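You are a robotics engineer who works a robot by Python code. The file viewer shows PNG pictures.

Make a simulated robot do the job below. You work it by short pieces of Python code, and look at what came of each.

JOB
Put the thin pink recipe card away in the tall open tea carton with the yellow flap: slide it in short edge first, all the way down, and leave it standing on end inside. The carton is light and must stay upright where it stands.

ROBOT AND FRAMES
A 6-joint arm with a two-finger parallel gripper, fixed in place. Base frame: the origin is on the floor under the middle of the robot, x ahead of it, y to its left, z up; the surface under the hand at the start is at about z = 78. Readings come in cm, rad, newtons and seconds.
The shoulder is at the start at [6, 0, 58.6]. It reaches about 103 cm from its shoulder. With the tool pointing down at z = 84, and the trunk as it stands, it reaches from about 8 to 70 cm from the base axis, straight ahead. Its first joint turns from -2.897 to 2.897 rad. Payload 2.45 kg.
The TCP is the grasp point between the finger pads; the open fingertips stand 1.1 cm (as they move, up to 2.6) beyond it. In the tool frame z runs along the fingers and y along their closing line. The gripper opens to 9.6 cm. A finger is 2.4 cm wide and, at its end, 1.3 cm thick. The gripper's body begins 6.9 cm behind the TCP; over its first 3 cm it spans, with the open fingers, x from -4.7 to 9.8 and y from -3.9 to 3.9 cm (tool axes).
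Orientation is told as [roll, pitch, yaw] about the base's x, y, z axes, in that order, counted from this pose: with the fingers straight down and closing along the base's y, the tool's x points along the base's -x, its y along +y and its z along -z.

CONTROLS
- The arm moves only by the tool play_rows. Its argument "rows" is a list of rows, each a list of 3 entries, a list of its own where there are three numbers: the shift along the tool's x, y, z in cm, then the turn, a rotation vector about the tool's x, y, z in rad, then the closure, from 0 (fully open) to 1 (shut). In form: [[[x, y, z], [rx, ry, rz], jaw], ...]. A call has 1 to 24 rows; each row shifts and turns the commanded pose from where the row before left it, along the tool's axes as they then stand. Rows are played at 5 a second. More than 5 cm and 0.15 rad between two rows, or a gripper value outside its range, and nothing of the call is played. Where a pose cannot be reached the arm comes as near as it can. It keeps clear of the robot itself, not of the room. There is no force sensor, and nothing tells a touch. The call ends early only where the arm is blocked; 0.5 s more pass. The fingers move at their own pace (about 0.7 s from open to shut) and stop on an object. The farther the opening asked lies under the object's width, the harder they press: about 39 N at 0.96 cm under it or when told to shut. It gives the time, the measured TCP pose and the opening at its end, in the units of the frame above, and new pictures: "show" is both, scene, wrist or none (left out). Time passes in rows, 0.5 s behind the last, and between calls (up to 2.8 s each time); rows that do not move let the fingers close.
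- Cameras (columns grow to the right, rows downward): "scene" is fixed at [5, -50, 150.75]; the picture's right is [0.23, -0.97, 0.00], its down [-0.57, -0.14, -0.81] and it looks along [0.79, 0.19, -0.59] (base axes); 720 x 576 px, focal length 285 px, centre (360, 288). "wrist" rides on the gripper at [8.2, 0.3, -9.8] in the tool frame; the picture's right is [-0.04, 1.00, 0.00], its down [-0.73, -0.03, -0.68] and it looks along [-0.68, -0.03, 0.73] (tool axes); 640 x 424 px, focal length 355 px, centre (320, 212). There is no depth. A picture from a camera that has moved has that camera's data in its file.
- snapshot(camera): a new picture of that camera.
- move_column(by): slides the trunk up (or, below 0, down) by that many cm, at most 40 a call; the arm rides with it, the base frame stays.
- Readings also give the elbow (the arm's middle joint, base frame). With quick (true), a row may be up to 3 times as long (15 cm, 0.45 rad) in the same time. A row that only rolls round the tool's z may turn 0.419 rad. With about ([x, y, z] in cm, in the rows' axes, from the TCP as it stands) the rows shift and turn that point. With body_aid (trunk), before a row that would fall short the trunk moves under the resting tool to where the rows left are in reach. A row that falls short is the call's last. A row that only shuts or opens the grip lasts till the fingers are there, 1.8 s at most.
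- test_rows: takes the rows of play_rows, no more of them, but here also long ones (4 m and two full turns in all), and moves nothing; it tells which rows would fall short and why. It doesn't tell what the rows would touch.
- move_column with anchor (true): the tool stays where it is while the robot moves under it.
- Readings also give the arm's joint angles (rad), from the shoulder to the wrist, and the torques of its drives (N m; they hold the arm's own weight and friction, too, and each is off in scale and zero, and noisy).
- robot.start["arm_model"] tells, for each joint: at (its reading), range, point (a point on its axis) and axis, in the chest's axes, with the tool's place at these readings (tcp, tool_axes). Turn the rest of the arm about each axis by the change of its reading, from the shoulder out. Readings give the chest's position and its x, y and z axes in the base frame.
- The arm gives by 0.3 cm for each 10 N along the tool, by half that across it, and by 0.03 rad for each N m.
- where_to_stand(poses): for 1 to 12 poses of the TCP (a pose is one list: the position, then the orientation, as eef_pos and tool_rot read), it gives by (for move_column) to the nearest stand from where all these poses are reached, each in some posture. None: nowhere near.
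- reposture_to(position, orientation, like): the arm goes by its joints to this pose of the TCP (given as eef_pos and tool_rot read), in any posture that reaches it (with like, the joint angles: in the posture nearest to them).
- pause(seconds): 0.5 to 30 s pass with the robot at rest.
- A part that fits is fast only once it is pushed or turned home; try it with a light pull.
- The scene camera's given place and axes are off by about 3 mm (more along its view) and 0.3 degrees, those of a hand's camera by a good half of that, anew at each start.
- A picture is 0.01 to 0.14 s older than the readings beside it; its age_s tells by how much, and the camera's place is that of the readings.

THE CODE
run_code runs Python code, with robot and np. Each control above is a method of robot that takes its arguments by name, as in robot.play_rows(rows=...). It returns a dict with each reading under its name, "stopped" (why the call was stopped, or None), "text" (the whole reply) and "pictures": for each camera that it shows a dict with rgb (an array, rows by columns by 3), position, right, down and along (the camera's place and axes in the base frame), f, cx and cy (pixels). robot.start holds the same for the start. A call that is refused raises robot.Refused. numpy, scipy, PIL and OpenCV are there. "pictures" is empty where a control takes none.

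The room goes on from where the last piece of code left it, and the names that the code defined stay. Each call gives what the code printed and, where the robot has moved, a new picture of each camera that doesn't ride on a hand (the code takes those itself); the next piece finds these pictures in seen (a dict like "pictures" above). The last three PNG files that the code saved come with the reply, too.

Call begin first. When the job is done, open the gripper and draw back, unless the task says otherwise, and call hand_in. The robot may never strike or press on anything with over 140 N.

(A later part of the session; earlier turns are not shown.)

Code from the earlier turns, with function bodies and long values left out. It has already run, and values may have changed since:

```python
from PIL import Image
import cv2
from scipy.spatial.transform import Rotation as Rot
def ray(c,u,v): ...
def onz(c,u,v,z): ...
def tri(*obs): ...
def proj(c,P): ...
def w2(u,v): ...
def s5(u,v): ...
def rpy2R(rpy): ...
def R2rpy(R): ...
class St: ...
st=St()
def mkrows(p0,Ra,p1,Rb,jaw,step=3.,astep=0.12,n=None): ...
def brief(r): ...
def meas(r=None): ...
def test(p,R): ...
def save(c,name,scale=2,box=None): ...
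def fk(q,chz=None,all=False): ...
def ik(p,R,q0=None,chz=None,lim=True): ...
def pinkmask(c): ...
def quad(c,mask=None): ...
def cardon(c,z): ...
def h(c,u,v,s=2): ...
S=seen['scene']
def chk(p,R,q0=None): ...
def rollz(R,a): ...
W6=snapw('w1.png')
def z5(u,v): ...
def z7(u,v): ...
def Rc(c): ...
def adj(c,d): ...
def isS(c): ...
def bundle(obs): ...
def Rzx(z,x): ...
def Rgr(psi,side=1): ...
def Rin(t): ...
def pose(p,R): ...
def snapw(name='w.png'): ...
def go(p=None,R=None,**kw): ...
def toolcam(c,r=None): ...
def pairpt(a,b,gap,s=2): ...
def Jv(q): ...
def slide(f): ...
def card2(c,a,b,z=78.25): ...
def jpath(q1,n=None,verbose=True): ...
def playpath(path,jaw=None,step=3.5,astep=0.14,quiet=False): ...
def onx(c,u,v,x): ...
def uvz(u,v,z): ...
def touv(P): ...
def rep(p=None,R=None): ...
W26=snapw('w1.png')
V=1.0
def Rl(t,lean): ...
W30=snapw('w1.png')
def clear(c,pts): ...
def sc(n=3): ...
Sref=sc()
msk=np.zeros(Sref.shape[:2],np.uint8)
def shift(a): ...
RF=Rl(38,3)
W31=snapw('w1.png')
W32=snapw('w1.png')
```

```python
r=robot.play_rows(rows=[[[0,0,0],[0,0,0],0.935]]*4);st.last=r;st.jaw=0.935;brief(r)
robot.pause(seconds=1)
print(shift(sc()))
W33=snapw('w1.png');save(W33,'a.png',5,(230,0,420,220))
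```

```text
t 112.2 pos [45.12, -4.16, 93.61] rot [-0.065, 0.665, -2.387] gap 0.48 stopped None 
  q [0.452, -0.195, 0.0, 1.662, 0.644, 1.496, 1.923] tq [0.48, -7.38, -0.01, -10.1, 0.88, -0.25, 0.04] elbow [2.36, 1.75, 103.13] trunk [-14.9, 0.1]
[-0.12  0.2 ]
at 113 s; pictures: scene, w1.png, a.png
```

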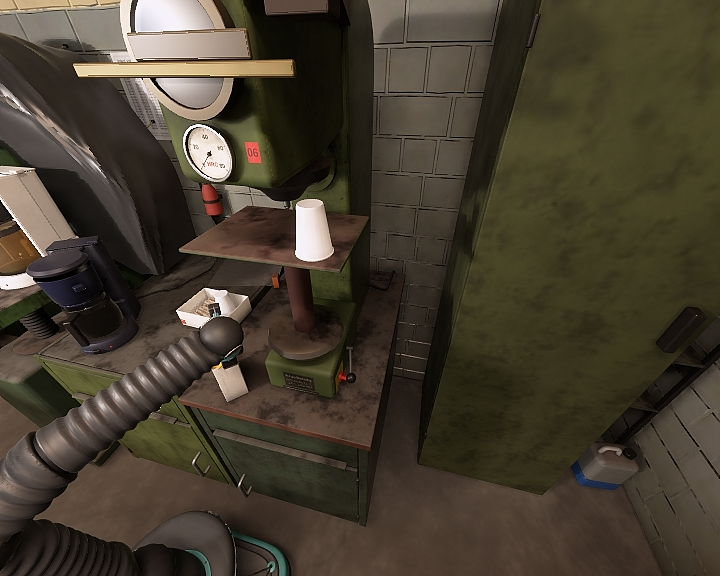

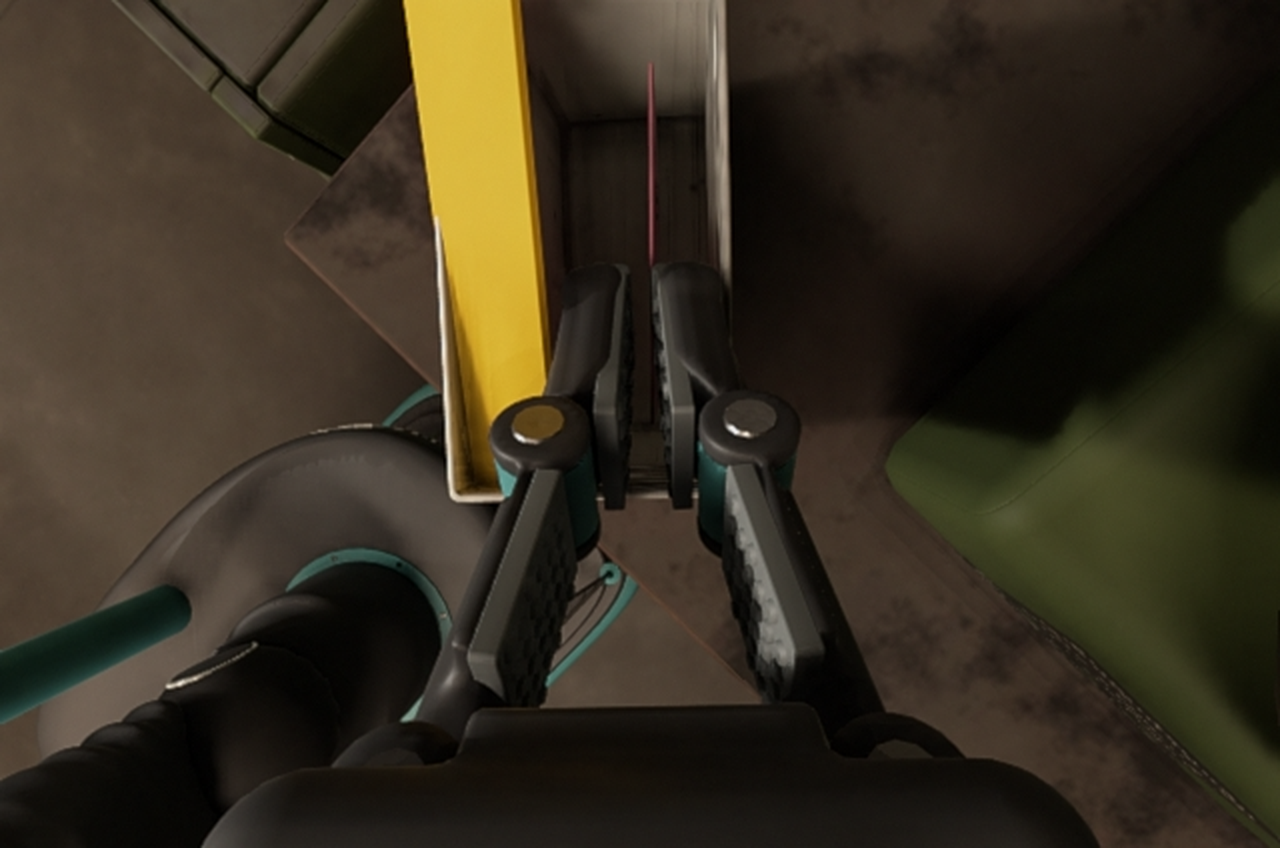

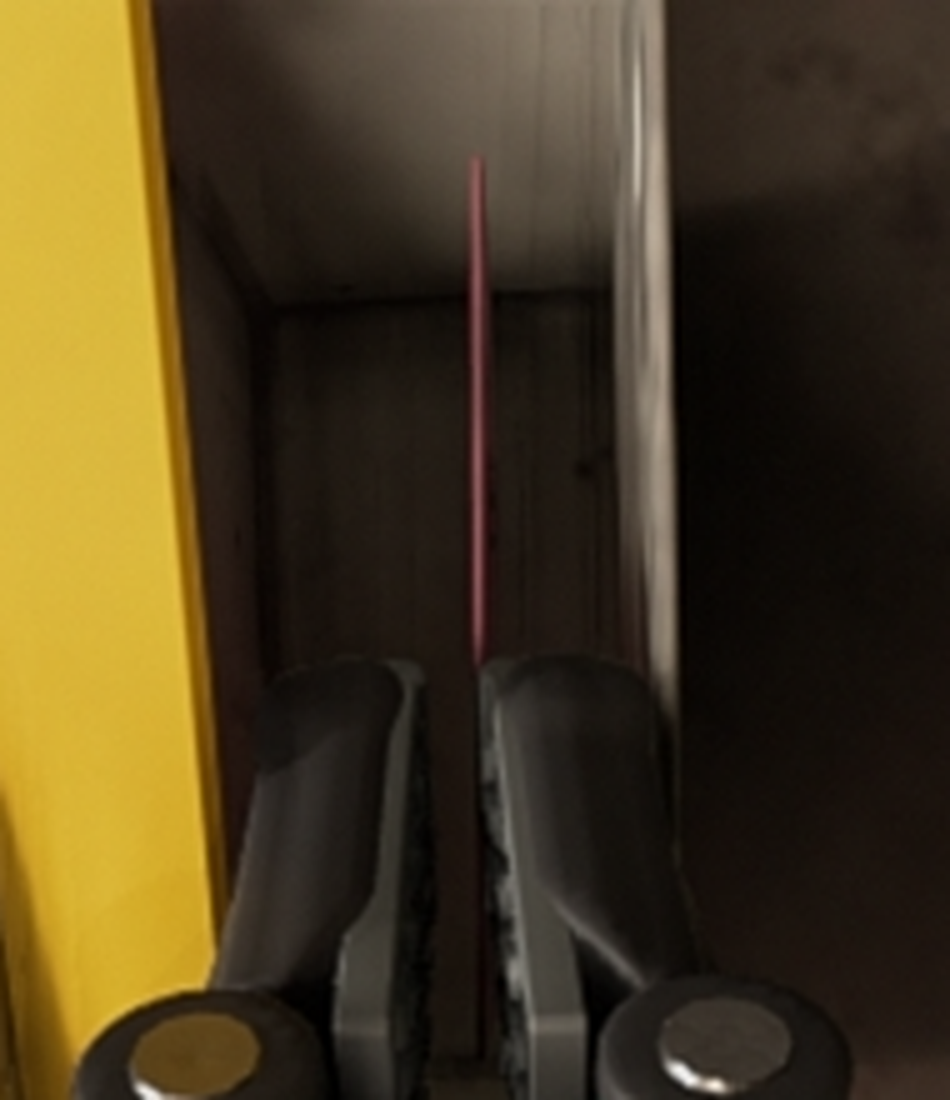

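```python
for z in (94.3,95.3):
    r=go(uvz(-4.1,V+0.22,z),RF,step=0.2,quiet=True);print(z,touv(meas()[0]),r['finger_gap'],shift(sc()))
W34=snapw('w1.png')
r=go(uvz(-4.3,V+0.22,98.5),RF,step=0.5);print(shift(sc()))
W35=snapw('w2.png')
```

```text
94.3 [-3.85  1.34 94.32] 0.63 [ 0.43 -1.82]
95.3 [-3.86  1.41 95.34] 0.63 [ 0.52 -1.85]
t 117.4 pos [45.07, -4.38, 98.45] rot [-0.066, 0.663, -2.385] gap 0.63 stopped None 
  q [0.457, -0.162, 0.0, 1.499, 0.642, 1.604, 1.995] tq [0.24, -7.82, 0.19, -9.61, 0.92, -0.3, 0.1] elbow [3.5, 1.13, 103.31] trunk [-14.9, 0.1]
[ 0.7  -1.55]
at 117 s; pictures: scene, w1.png, w2.png
```

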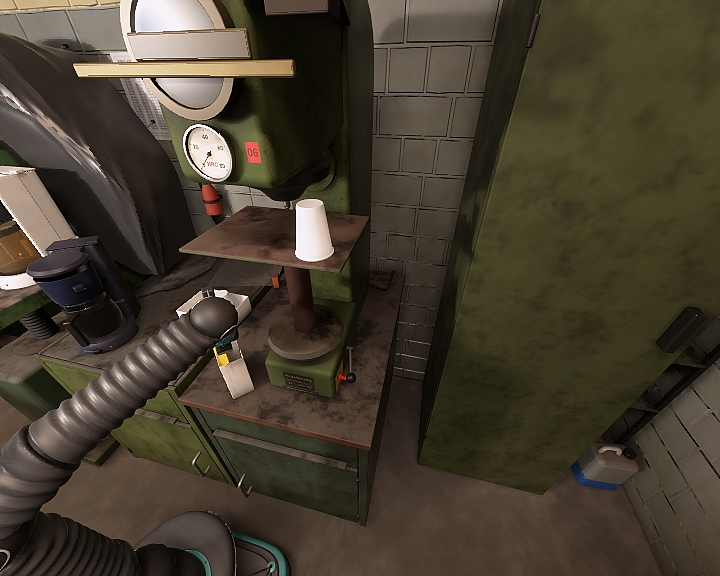

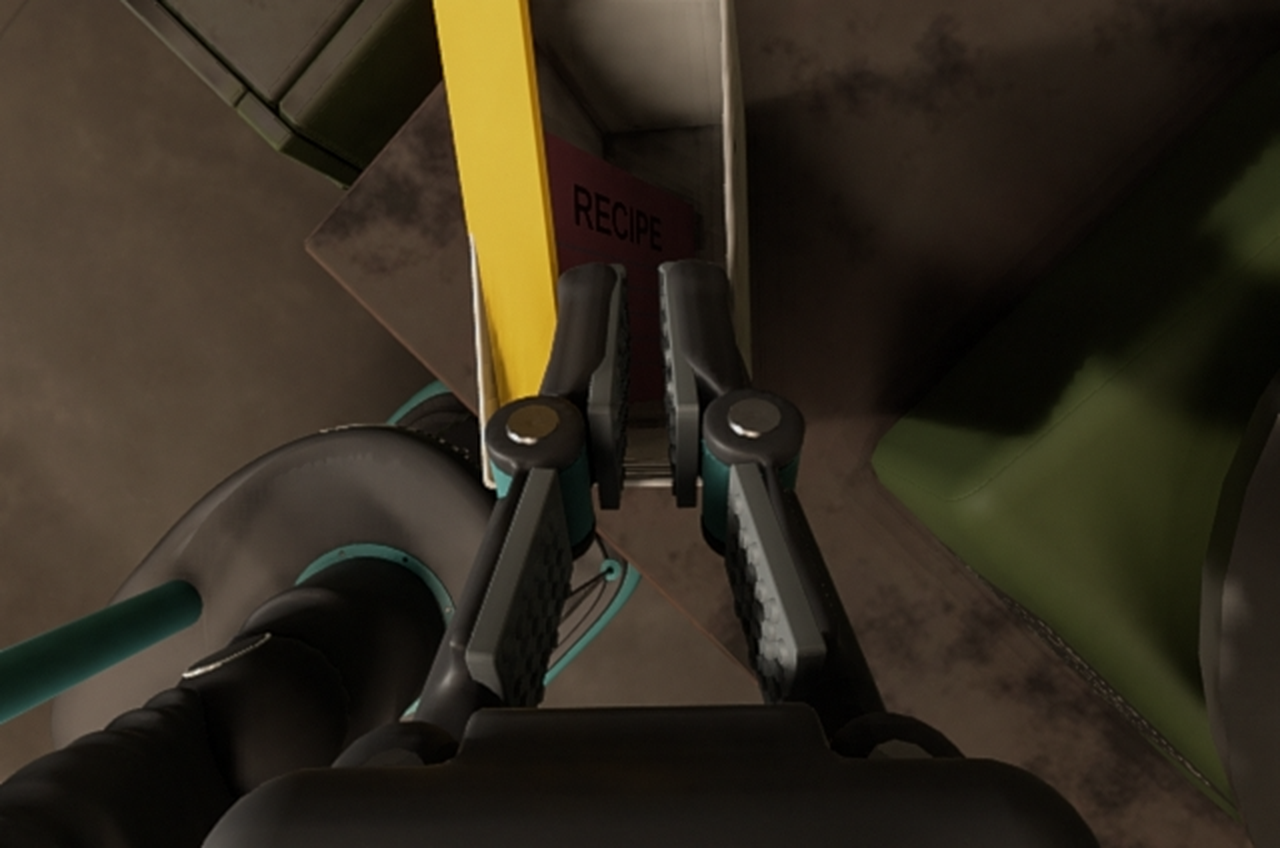

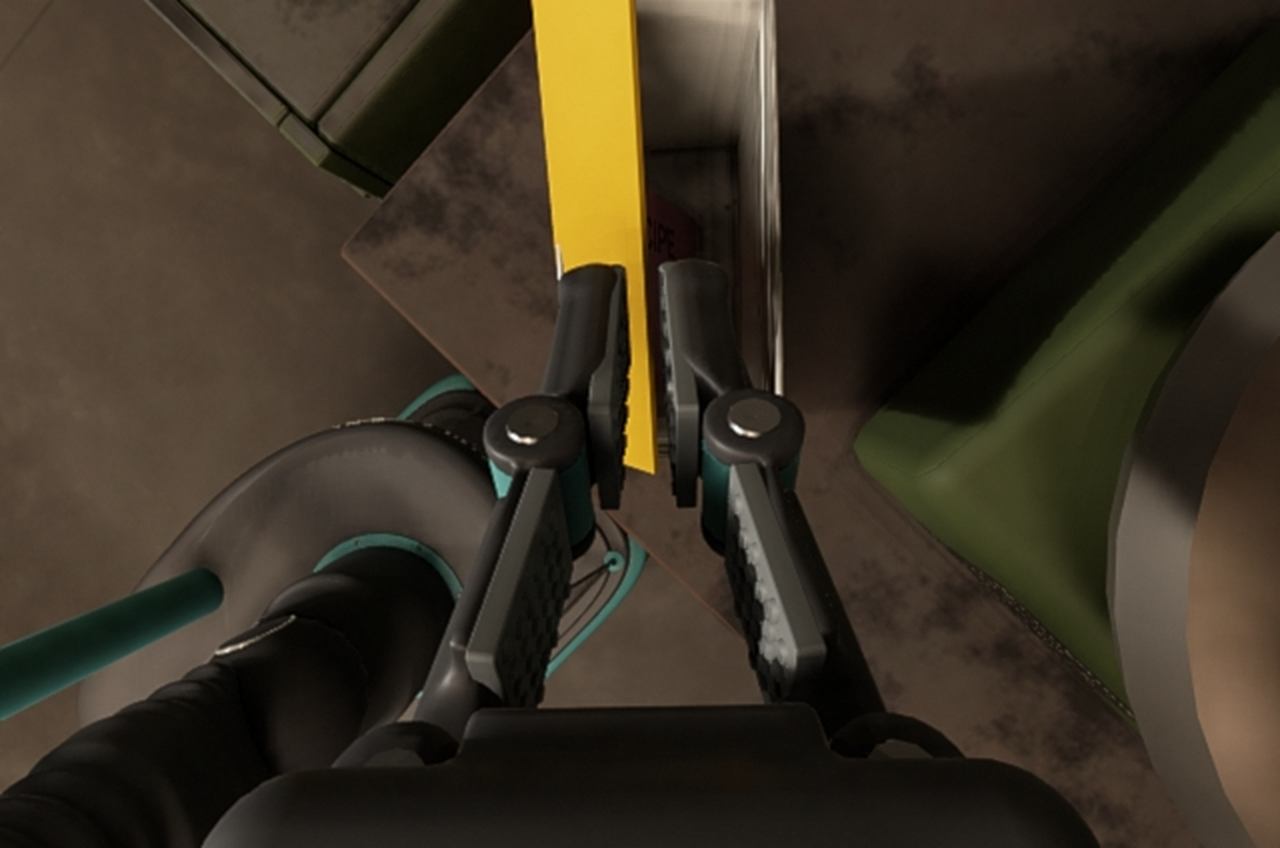

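```python
go(uvz(-5.5,2,102),Rin(44),step=1,quiet=True)
go(uvz(-6,5,102),Rin(46),jaw=0,step=1)
robot.pause(seconds=0.7)
W36=snapw('w1.png')
S5=robot.snapshot(camera='scene')['pictures']['scene']
a=np.hstack([S['rgb'][310:420,180:290],S5['rgb'][310:420,180:290]])
Image.fromarray(a).resize((1320,660),Image.LANCZOS).save('a.png')
def bright(c,name,box,scale,g=0.55):
    im=c['rgb'][box[1]:box[3],box[0]:box[2]].astype(float)/255
    Image.fromarray((255*im**g).astype(np.uint8)).resize((int(im.shape[1]*scale),int(im.shape[0]*scale)),Image.LANCZOS).save(name)
bright(W36,'b.png',(200,20,400,270),4)
```

```text
t 119.9 pos [46.64, -8.36, 101.97] rot [-0.002, 0.8, -2.344] gap 9.6 stopped None 
  q [0.59, -0.106, 0.0, 1.403, 0.787, 1.634, 1.894] tq [-0.09, -9.83, 0.19, -9.63, 1.0, -0.45, 0.06] elbow [5.87, 0.36, 103.31] trunk [-14.9, 0.1]
at 121 s; pictures: scene, w1.png, a.png, b.png
```

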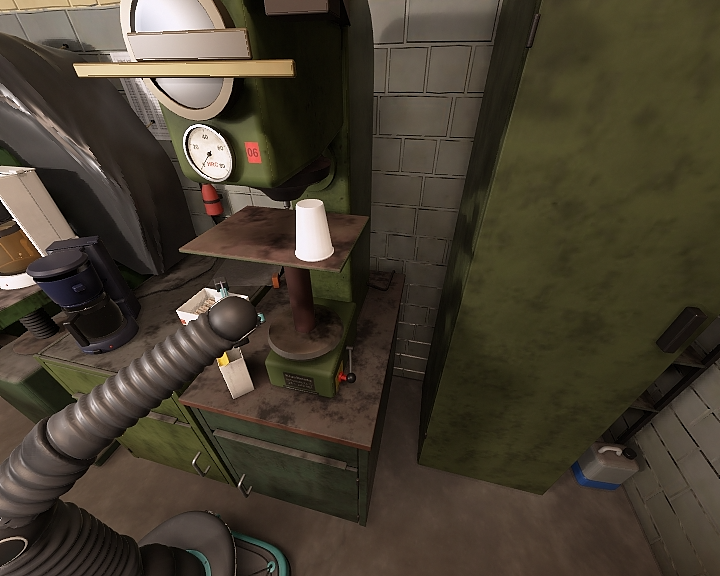

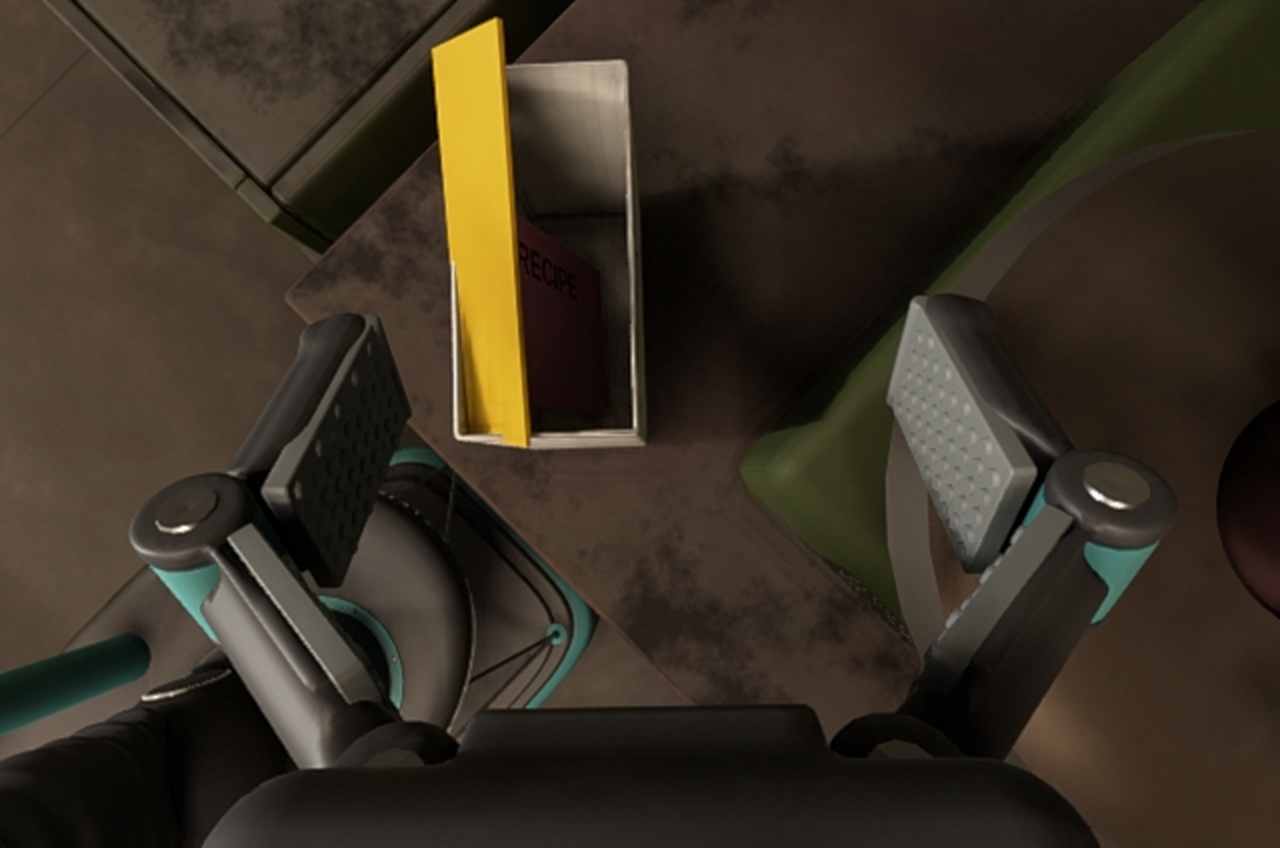

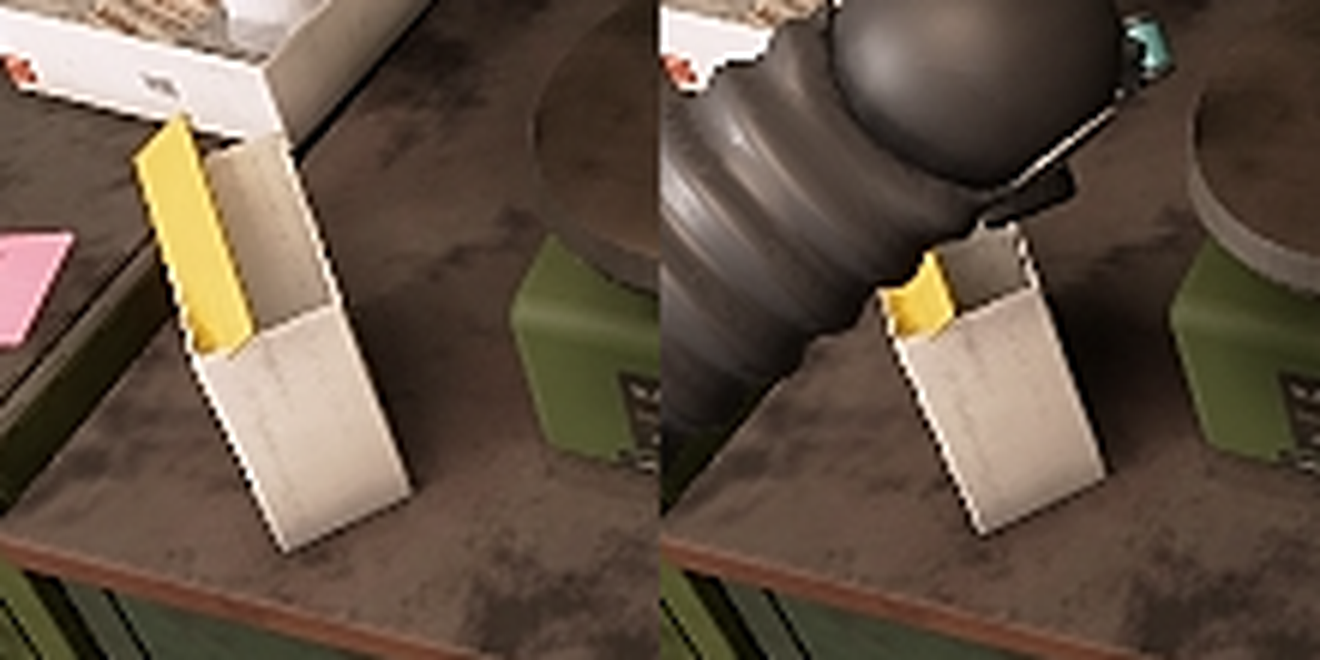

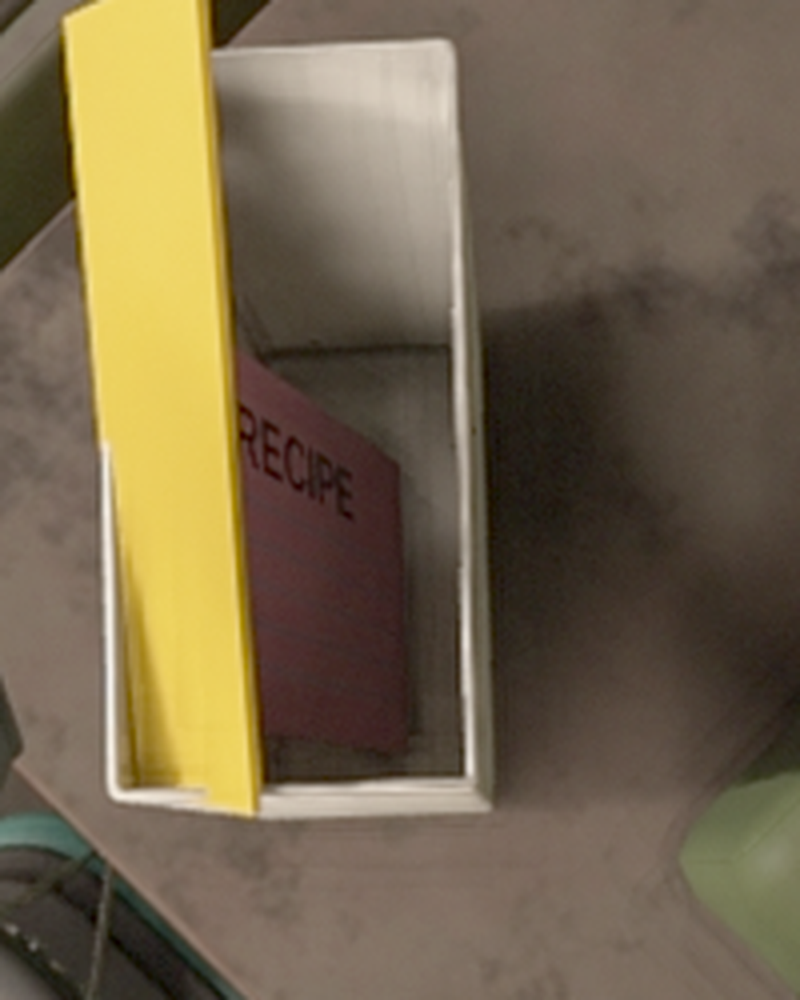

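```python
def b4(u,v): return (W36,200+(u+.5)/4-.5,20+(v+.5)/4-.5)
for n,u,z in [('NL',(110,800),92),('NR',(473,795),92),('FR',(455,40),91.8),('botNR',(493,810),78.2),('card B',(400,465),78.4),('card A',(408,755),78.4),('floor far L',(262,352),78.4)]:
    print(n,touv(onz(*b4(*u),z)))
```

```text
NL [-6.24 -1.25 92.  ]
NR [-6.29  4.65 92.  ]
FR [ 6.39  4.61 91.8 ]
botNR [-6.19  4.7  78.2 ]
card B [ 2.86  2.47 78.4 ]
card A [-4.73  2.54 78.4 ]
floor far L [ 5.98 -1.11 78.4 ]
at 121 s; pictures: none, as the robot has not moved
```

```python
for z in (78.2,82,86): print('tester corner',z,touv(onz(*h(W36,738,465),z)))
print(touv(tri(h(W36,738,465),h(W26,914,443),h(W6,663,322))[0]))
R75=Rin(75)
way=[(uvz(-10.5,1.6,100),Rin(52)),(uvz(-10.5,1.6,92),Rin(65)),(uvz(-10.5,1.6,84.6),R75),(uvz(-3.6,1.6,82.8),R75),(uvz(-3.6,-0.3,82.8),R75),(uvz(-10.5,-0.1,84.6),R75)]
rows=[];p_,R_=st.p,st.R;q=None
for P_,Rn in way:
    rows+=mkrows(p_,R_,P_,Rn,0.2,n=3);p_,R_=P_,Rn;q=chk(P_,Rn,q)
print(robot.test_rows(rows=rows)['text'])
```

```text
tester corner 78.2 [-7.33  9.39 78.2 ]
tester corner 82 [-7.31  8.98 82.  ]
tester corner 86 [-7.29  8.55 86.  ]
[-7.38  9.36 79.2 ]
[ 40.74  -9.13 100.  ] q [ 0.76 -0.24  0.    1.63  0.91  1.67  1.72] err 0.0 wrist [ 28.49 -21.57 113.64]
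[40.74 -9.13 92.  ] q [ 0.85 -0.27  0.    1.98  1.13  1.57  1.42] err 0.0 wrist [ 26.65 -23.43 101.36]
[40.74 -9.13 84.6 ] q [ 0.89 -0.22  0.    2.22  1.29  1.56  1.12] err 0.0 wrist [ 25.72 -24.37  90.33]
[45.59 -4.21 82.8 ] q [ 0.67 -0.2   0.    2.26  1.39  1.35  1.12] err 0.0 wrist [ 30.56 -19.46  88.53]
[44.24 -2.88 82.8 ] q [ 0.66 -0.25  0.    2.3   1.39  1.35  1.13] err 0.0 wrist [ 29.21 -18.13  88.53]
[39.53 -7.93 84.6 ] q [ 0.89 -0.26  0.    2.26  1.29  1.56  1.13] err 0.0 wrist [ 24.51 -23.18  90.33]
every row is in reach
at 121 s; pictures: scene
```

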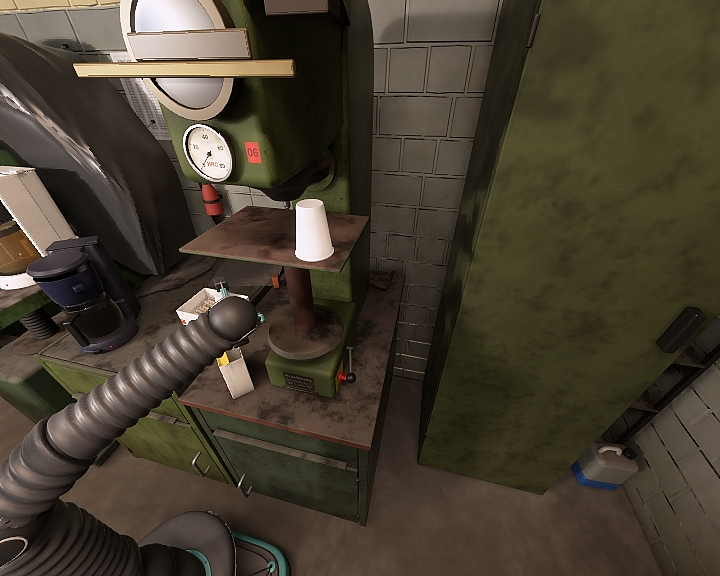

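```python
go(uvz(-11,1.6,101),Rin(52),jaw=0.23,step=1.5,quiet=True)
playpath([(uvz(-11,1.6,92),Rin(65)),(uvz(-11,1.6,85),R75)],step=1.2,astep=0.05)
print(touv(meas()[0]))
W37=snapw('w1.png')
for n,P_ in [('NL bot',uvz(-6.24,-1.22,78.2)),('NR bot',uvz(-6.24,4.66,78.2)),('NL84',uvz(-6.24,-1.22,84)),('NR84',uvz(-6.24,4.66,84))]: print(n,proj(W37,P_)*2+.5)
```

```text
t 125.3 pos [40.62, -9.48, 85.06] rot [0.006, 1.308, -2.34] gap 7.39 stopped None 
  q [0.901, -0.218, 0.0, 2.211, 1.279, 1.576, 1.129] tq [0.7, -6.25, 0.12, -9.69, 1.2, 0.55, 0.04] elbow [2.8, 3.61, 102.77] trunk [-14.9, 0.1]
[-10.84   1.76  85.06]
NL bot [550.59 395.29]
NR bot [748.61 390.22]
NL84 [514.24 251.92]
NR84 [772.34 243.87]
at 125 s; pictures: scene, w1.png
```

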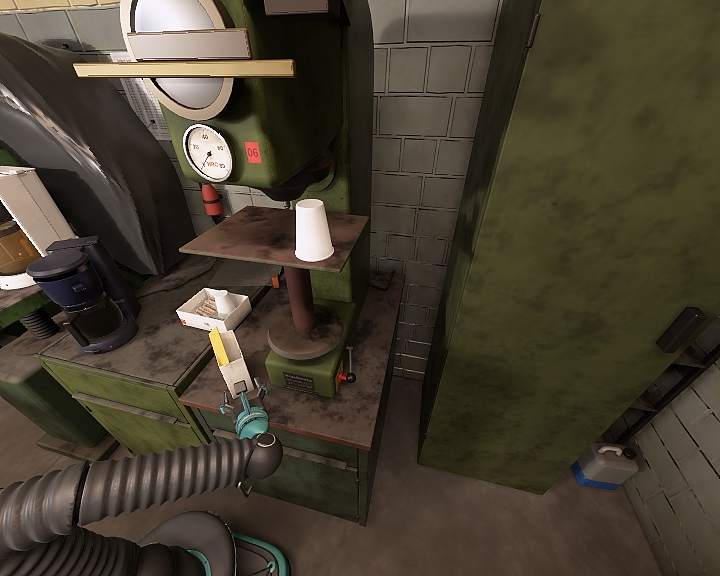

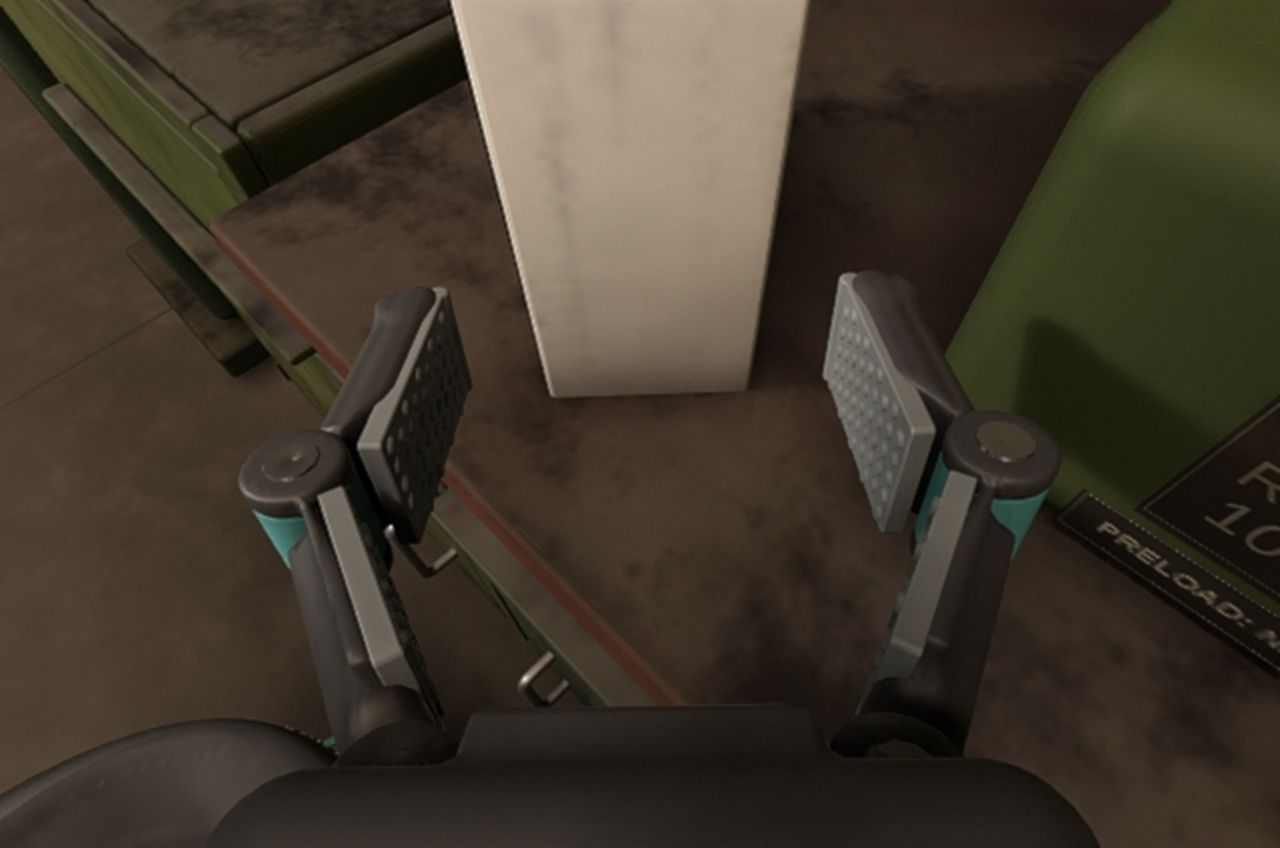

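```python
go(uvz(-7,1.55,83.7),R75,step=0.8,quiet=True)
go(uvz(-3.9,1.55,82.8),R75,step=0.5)
W38=snapw('w1.png')
r=robot.play_rows(rows=[[[0,0,0],[0,0,0],1-6.3/9.6]]*4);st.last=r;st.jaw=1-6.3/9.6;brief(r)
W39=snapw('w2.png')
for n,P_ in [('NL bot',uvz(-6.24,-1.22,78.2)),('NR bot',uvz(-6.24,4.66,78.2))]: print(n,proj(W39,P_)*2+.5)
```

```text
t 128.7 pos [45.57, -4.31, 82.63] rot [0.003, 1.304, -2.34] gap 7.39 stopped None 
  q [0.675, -0.199, 0.0, 2.255, 1.377, 1.363, 1.119] tq [0.36, -7.11, -0.08, -9.79, 1.3, 0.56, 0.02] elbow [2.49, 2.77, 103.07] trunk [-14.9, 0.1]
t 130.1 pos [45.57, -4.32, 82.62] rot [0.003, 1.304, -2.34] gap 6.27 stopped None 
  q [0.675, -0.199, 0.0, 2.255, 1.377, 1.363, 1.117] tq [0.32, -7.07, -0.03, -9.73, 1.26, 0.61, 0.03] elbow [2.49, 2.77, 103.07] trunk [-14.9, 0.1]
NL bot [518.12 609.43]
NR bot [788.66 604.35]
at 130 s; pictures: scene, w1.png, w2.png
```

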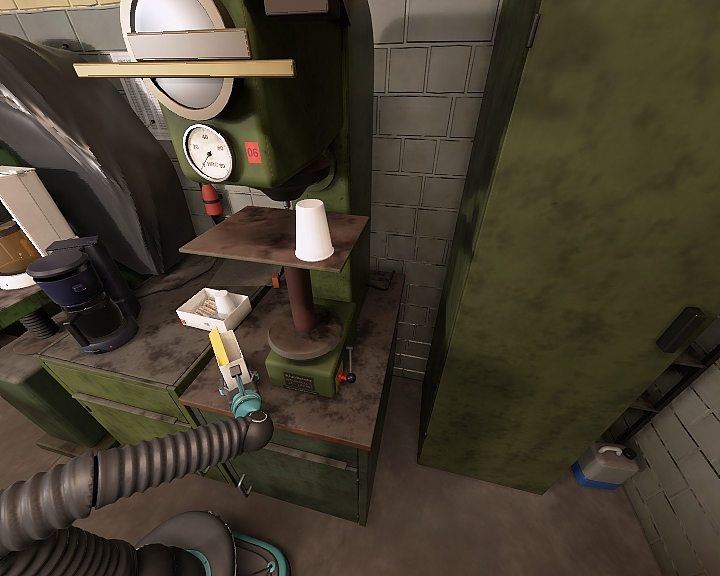

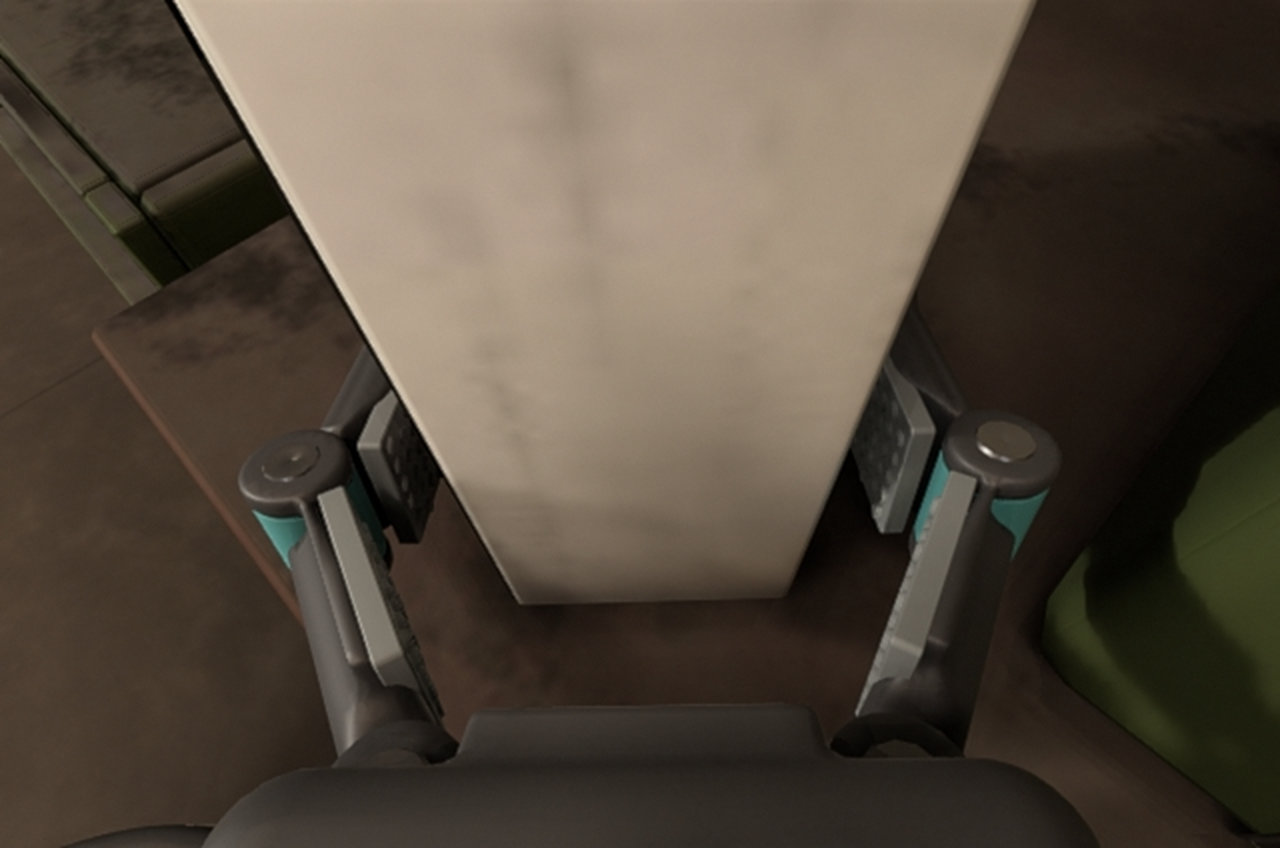

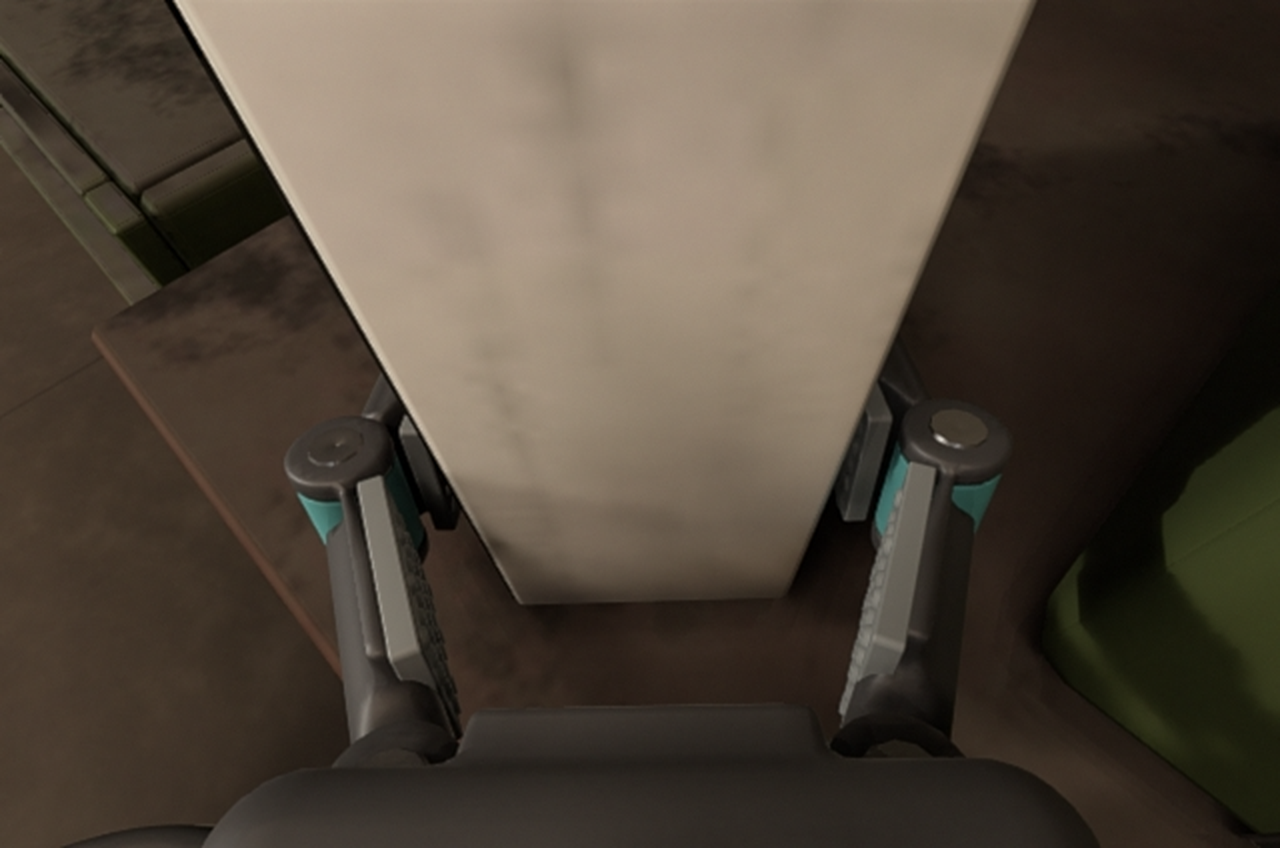

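```python
go(uvz(-3.9,0.65,82.8),R75,step=0.1)
W40=snapw('w1.png')
S6=robot.snapshot(camera='scene')['pictures']['scene']
a=np.hstack([S['rgb'][310:420,180:290],S6['rgb'][310:420,180:290]])
Image.fromarray(a).resize((1320,660),Image.LANCZOS).save('a.png')
```

```text
t 132.4 pos [44.76, -3.82, 82.72] rot [0.005, 1.305, -2.34] gap 6.27 stopped None 
  q [0.675, -0.223, 0.0, 2.276, 1.377, 1.363, 1.122] tq [0.43, -6.51, 0.13, -9.48, 1.21, 0.64, 0.04] elbow [2.04, 3.16, 102.95] trunk [-14.9, 0.1]
at 132 s; pictures: scene, w1.png, a.png
```

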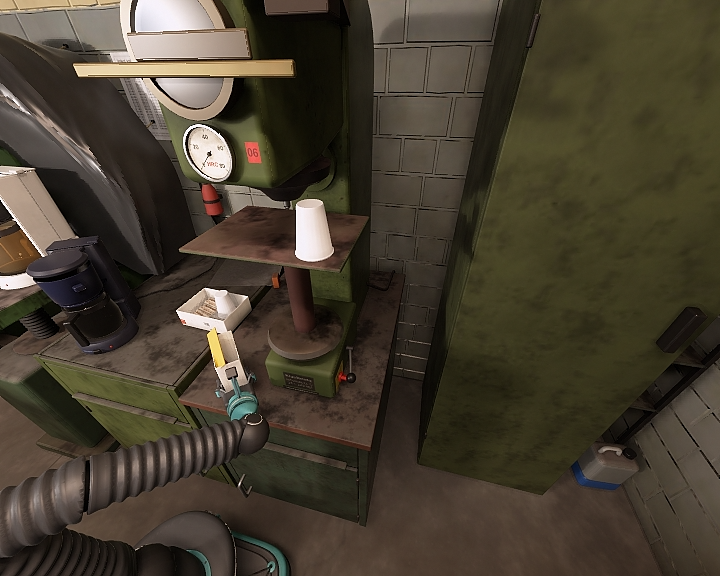

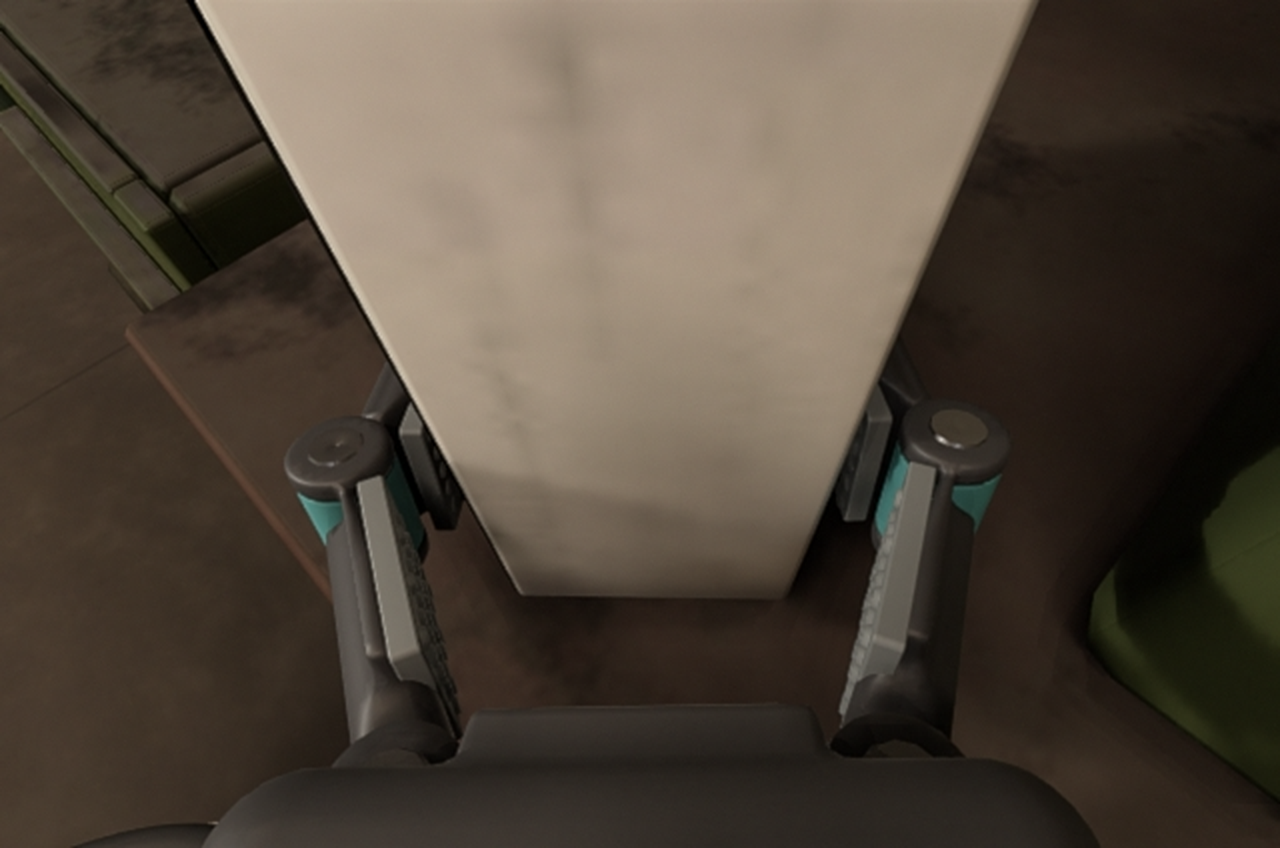

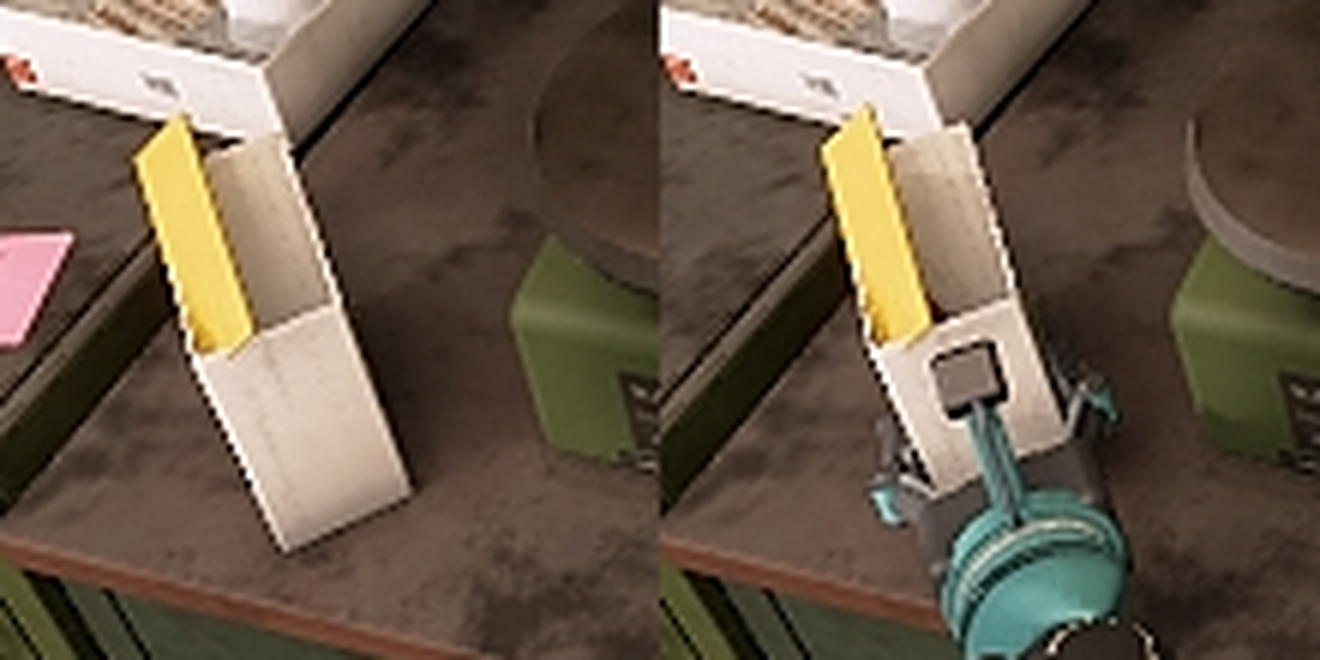

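```python
Ry=Rot.from_rotvec([0,0,0.04]).as_matrix()@R75
go(uvz(-3.9,-0.2,82.8),Ry,step=0.1)
r=robot.play_rows(rows=[[[0,0,0],[0,0,0],0.17]]*4);st.last=r;st.jaw=0.17;brief(r)
W41=snapw('w1.png')
S6=robot.snapshot(camera='scene')['pictures']['scene']
a=np.hstack([S['rgb'][310:420,180:290],S6['rgb'][310:420,180:290]])
Image.fromarray(a).resize((1320,660),Image.LANCZOS).save('a.png')
```

```text
t 134.5 pos [44.26, -3.24, 82.72] rot [0.006, 1.303, -2.305] gap 6.27 stopped None 
  q [0.674, -0.227, 0.0, 2.276, 1.361, 1.393, 1.117] tq [0.87, -6.66, 0.01, -9.49, 1.18, 0.71, 0.02] elbow [1.52, 3.15, 102.69] trunk [-14.9, 0.1]
t 135.9 pos [44.27, -3.24, 82.71] rot [0.004, 1.303, -2.297] gap 8.0 stopped None 
  q [0.675, -0.222, 0.0, 2.272, 1.358, 1.4, 1.115] tq [0.55, -6.66, 0.11, -9.8, 1.25, 0.66, 0.09] elbow [1.83, 3.13, 103.0] trunk [-14.9, 0.1]
at 136 s; pictures: scene, w1.png, a.png
```

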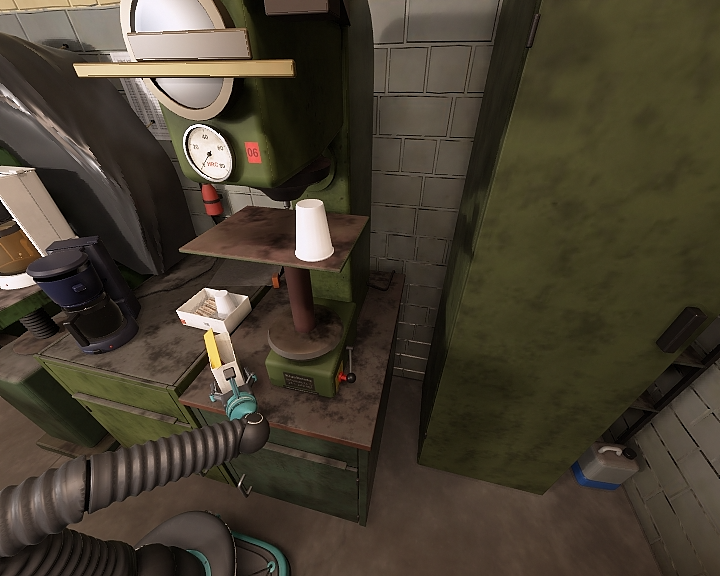

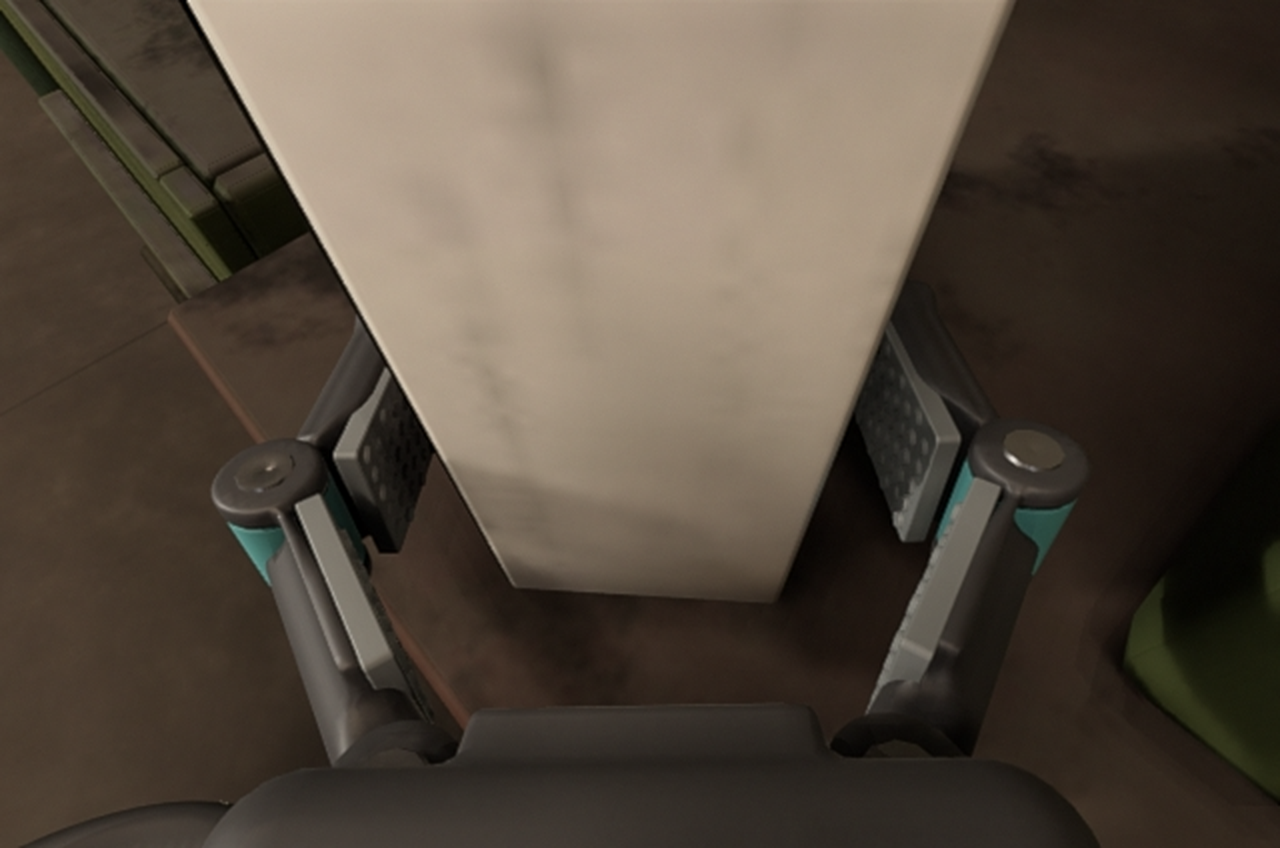

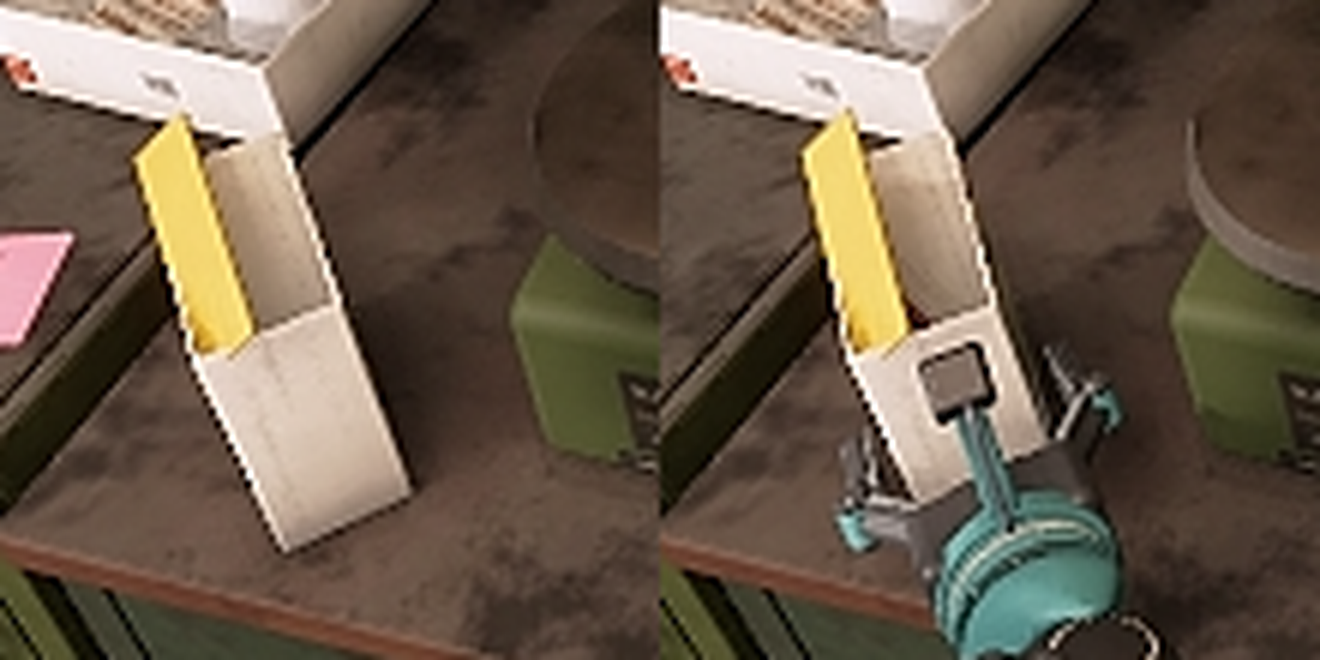

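```python
go(uvz(-7,-0.15,83.7),Ry,step=0.6,quiet=True)
go(uvz(-11,0.2,85),R75,step=0.8,quiet=True)
playpath([(uvz(-11.3,1.2,92),Rin(65)),(uvz(-11,1.6,101),Rin(52))],step=1.2,astep=0.05,quiet=True)
go(uvz(-6.5,3.5,102.5),Rin(46),jaw=0,step=1)
robot.pause(seconds=2)
W42=snapw('w1.png')
bright(W42,'b.png',(200,10,400,260),4)
```

```text
t 144.0 pos [45.07, -7.72, 102.59] rot [0.004, 0.795, -2.344] gap 9.59 stopped None 
  q [0.595, -0.14, 0.0, 1.417, 0.782, 1.648, 1.902] tq [0.21, -8.86, 0.03, -9.5, 1.08, -0.49, 0.09] elbow [4.23, 1.07, 102.98] trunk [-14.9, 0.1]
at 146 s; pictures: scene, w1.png, b.png
```

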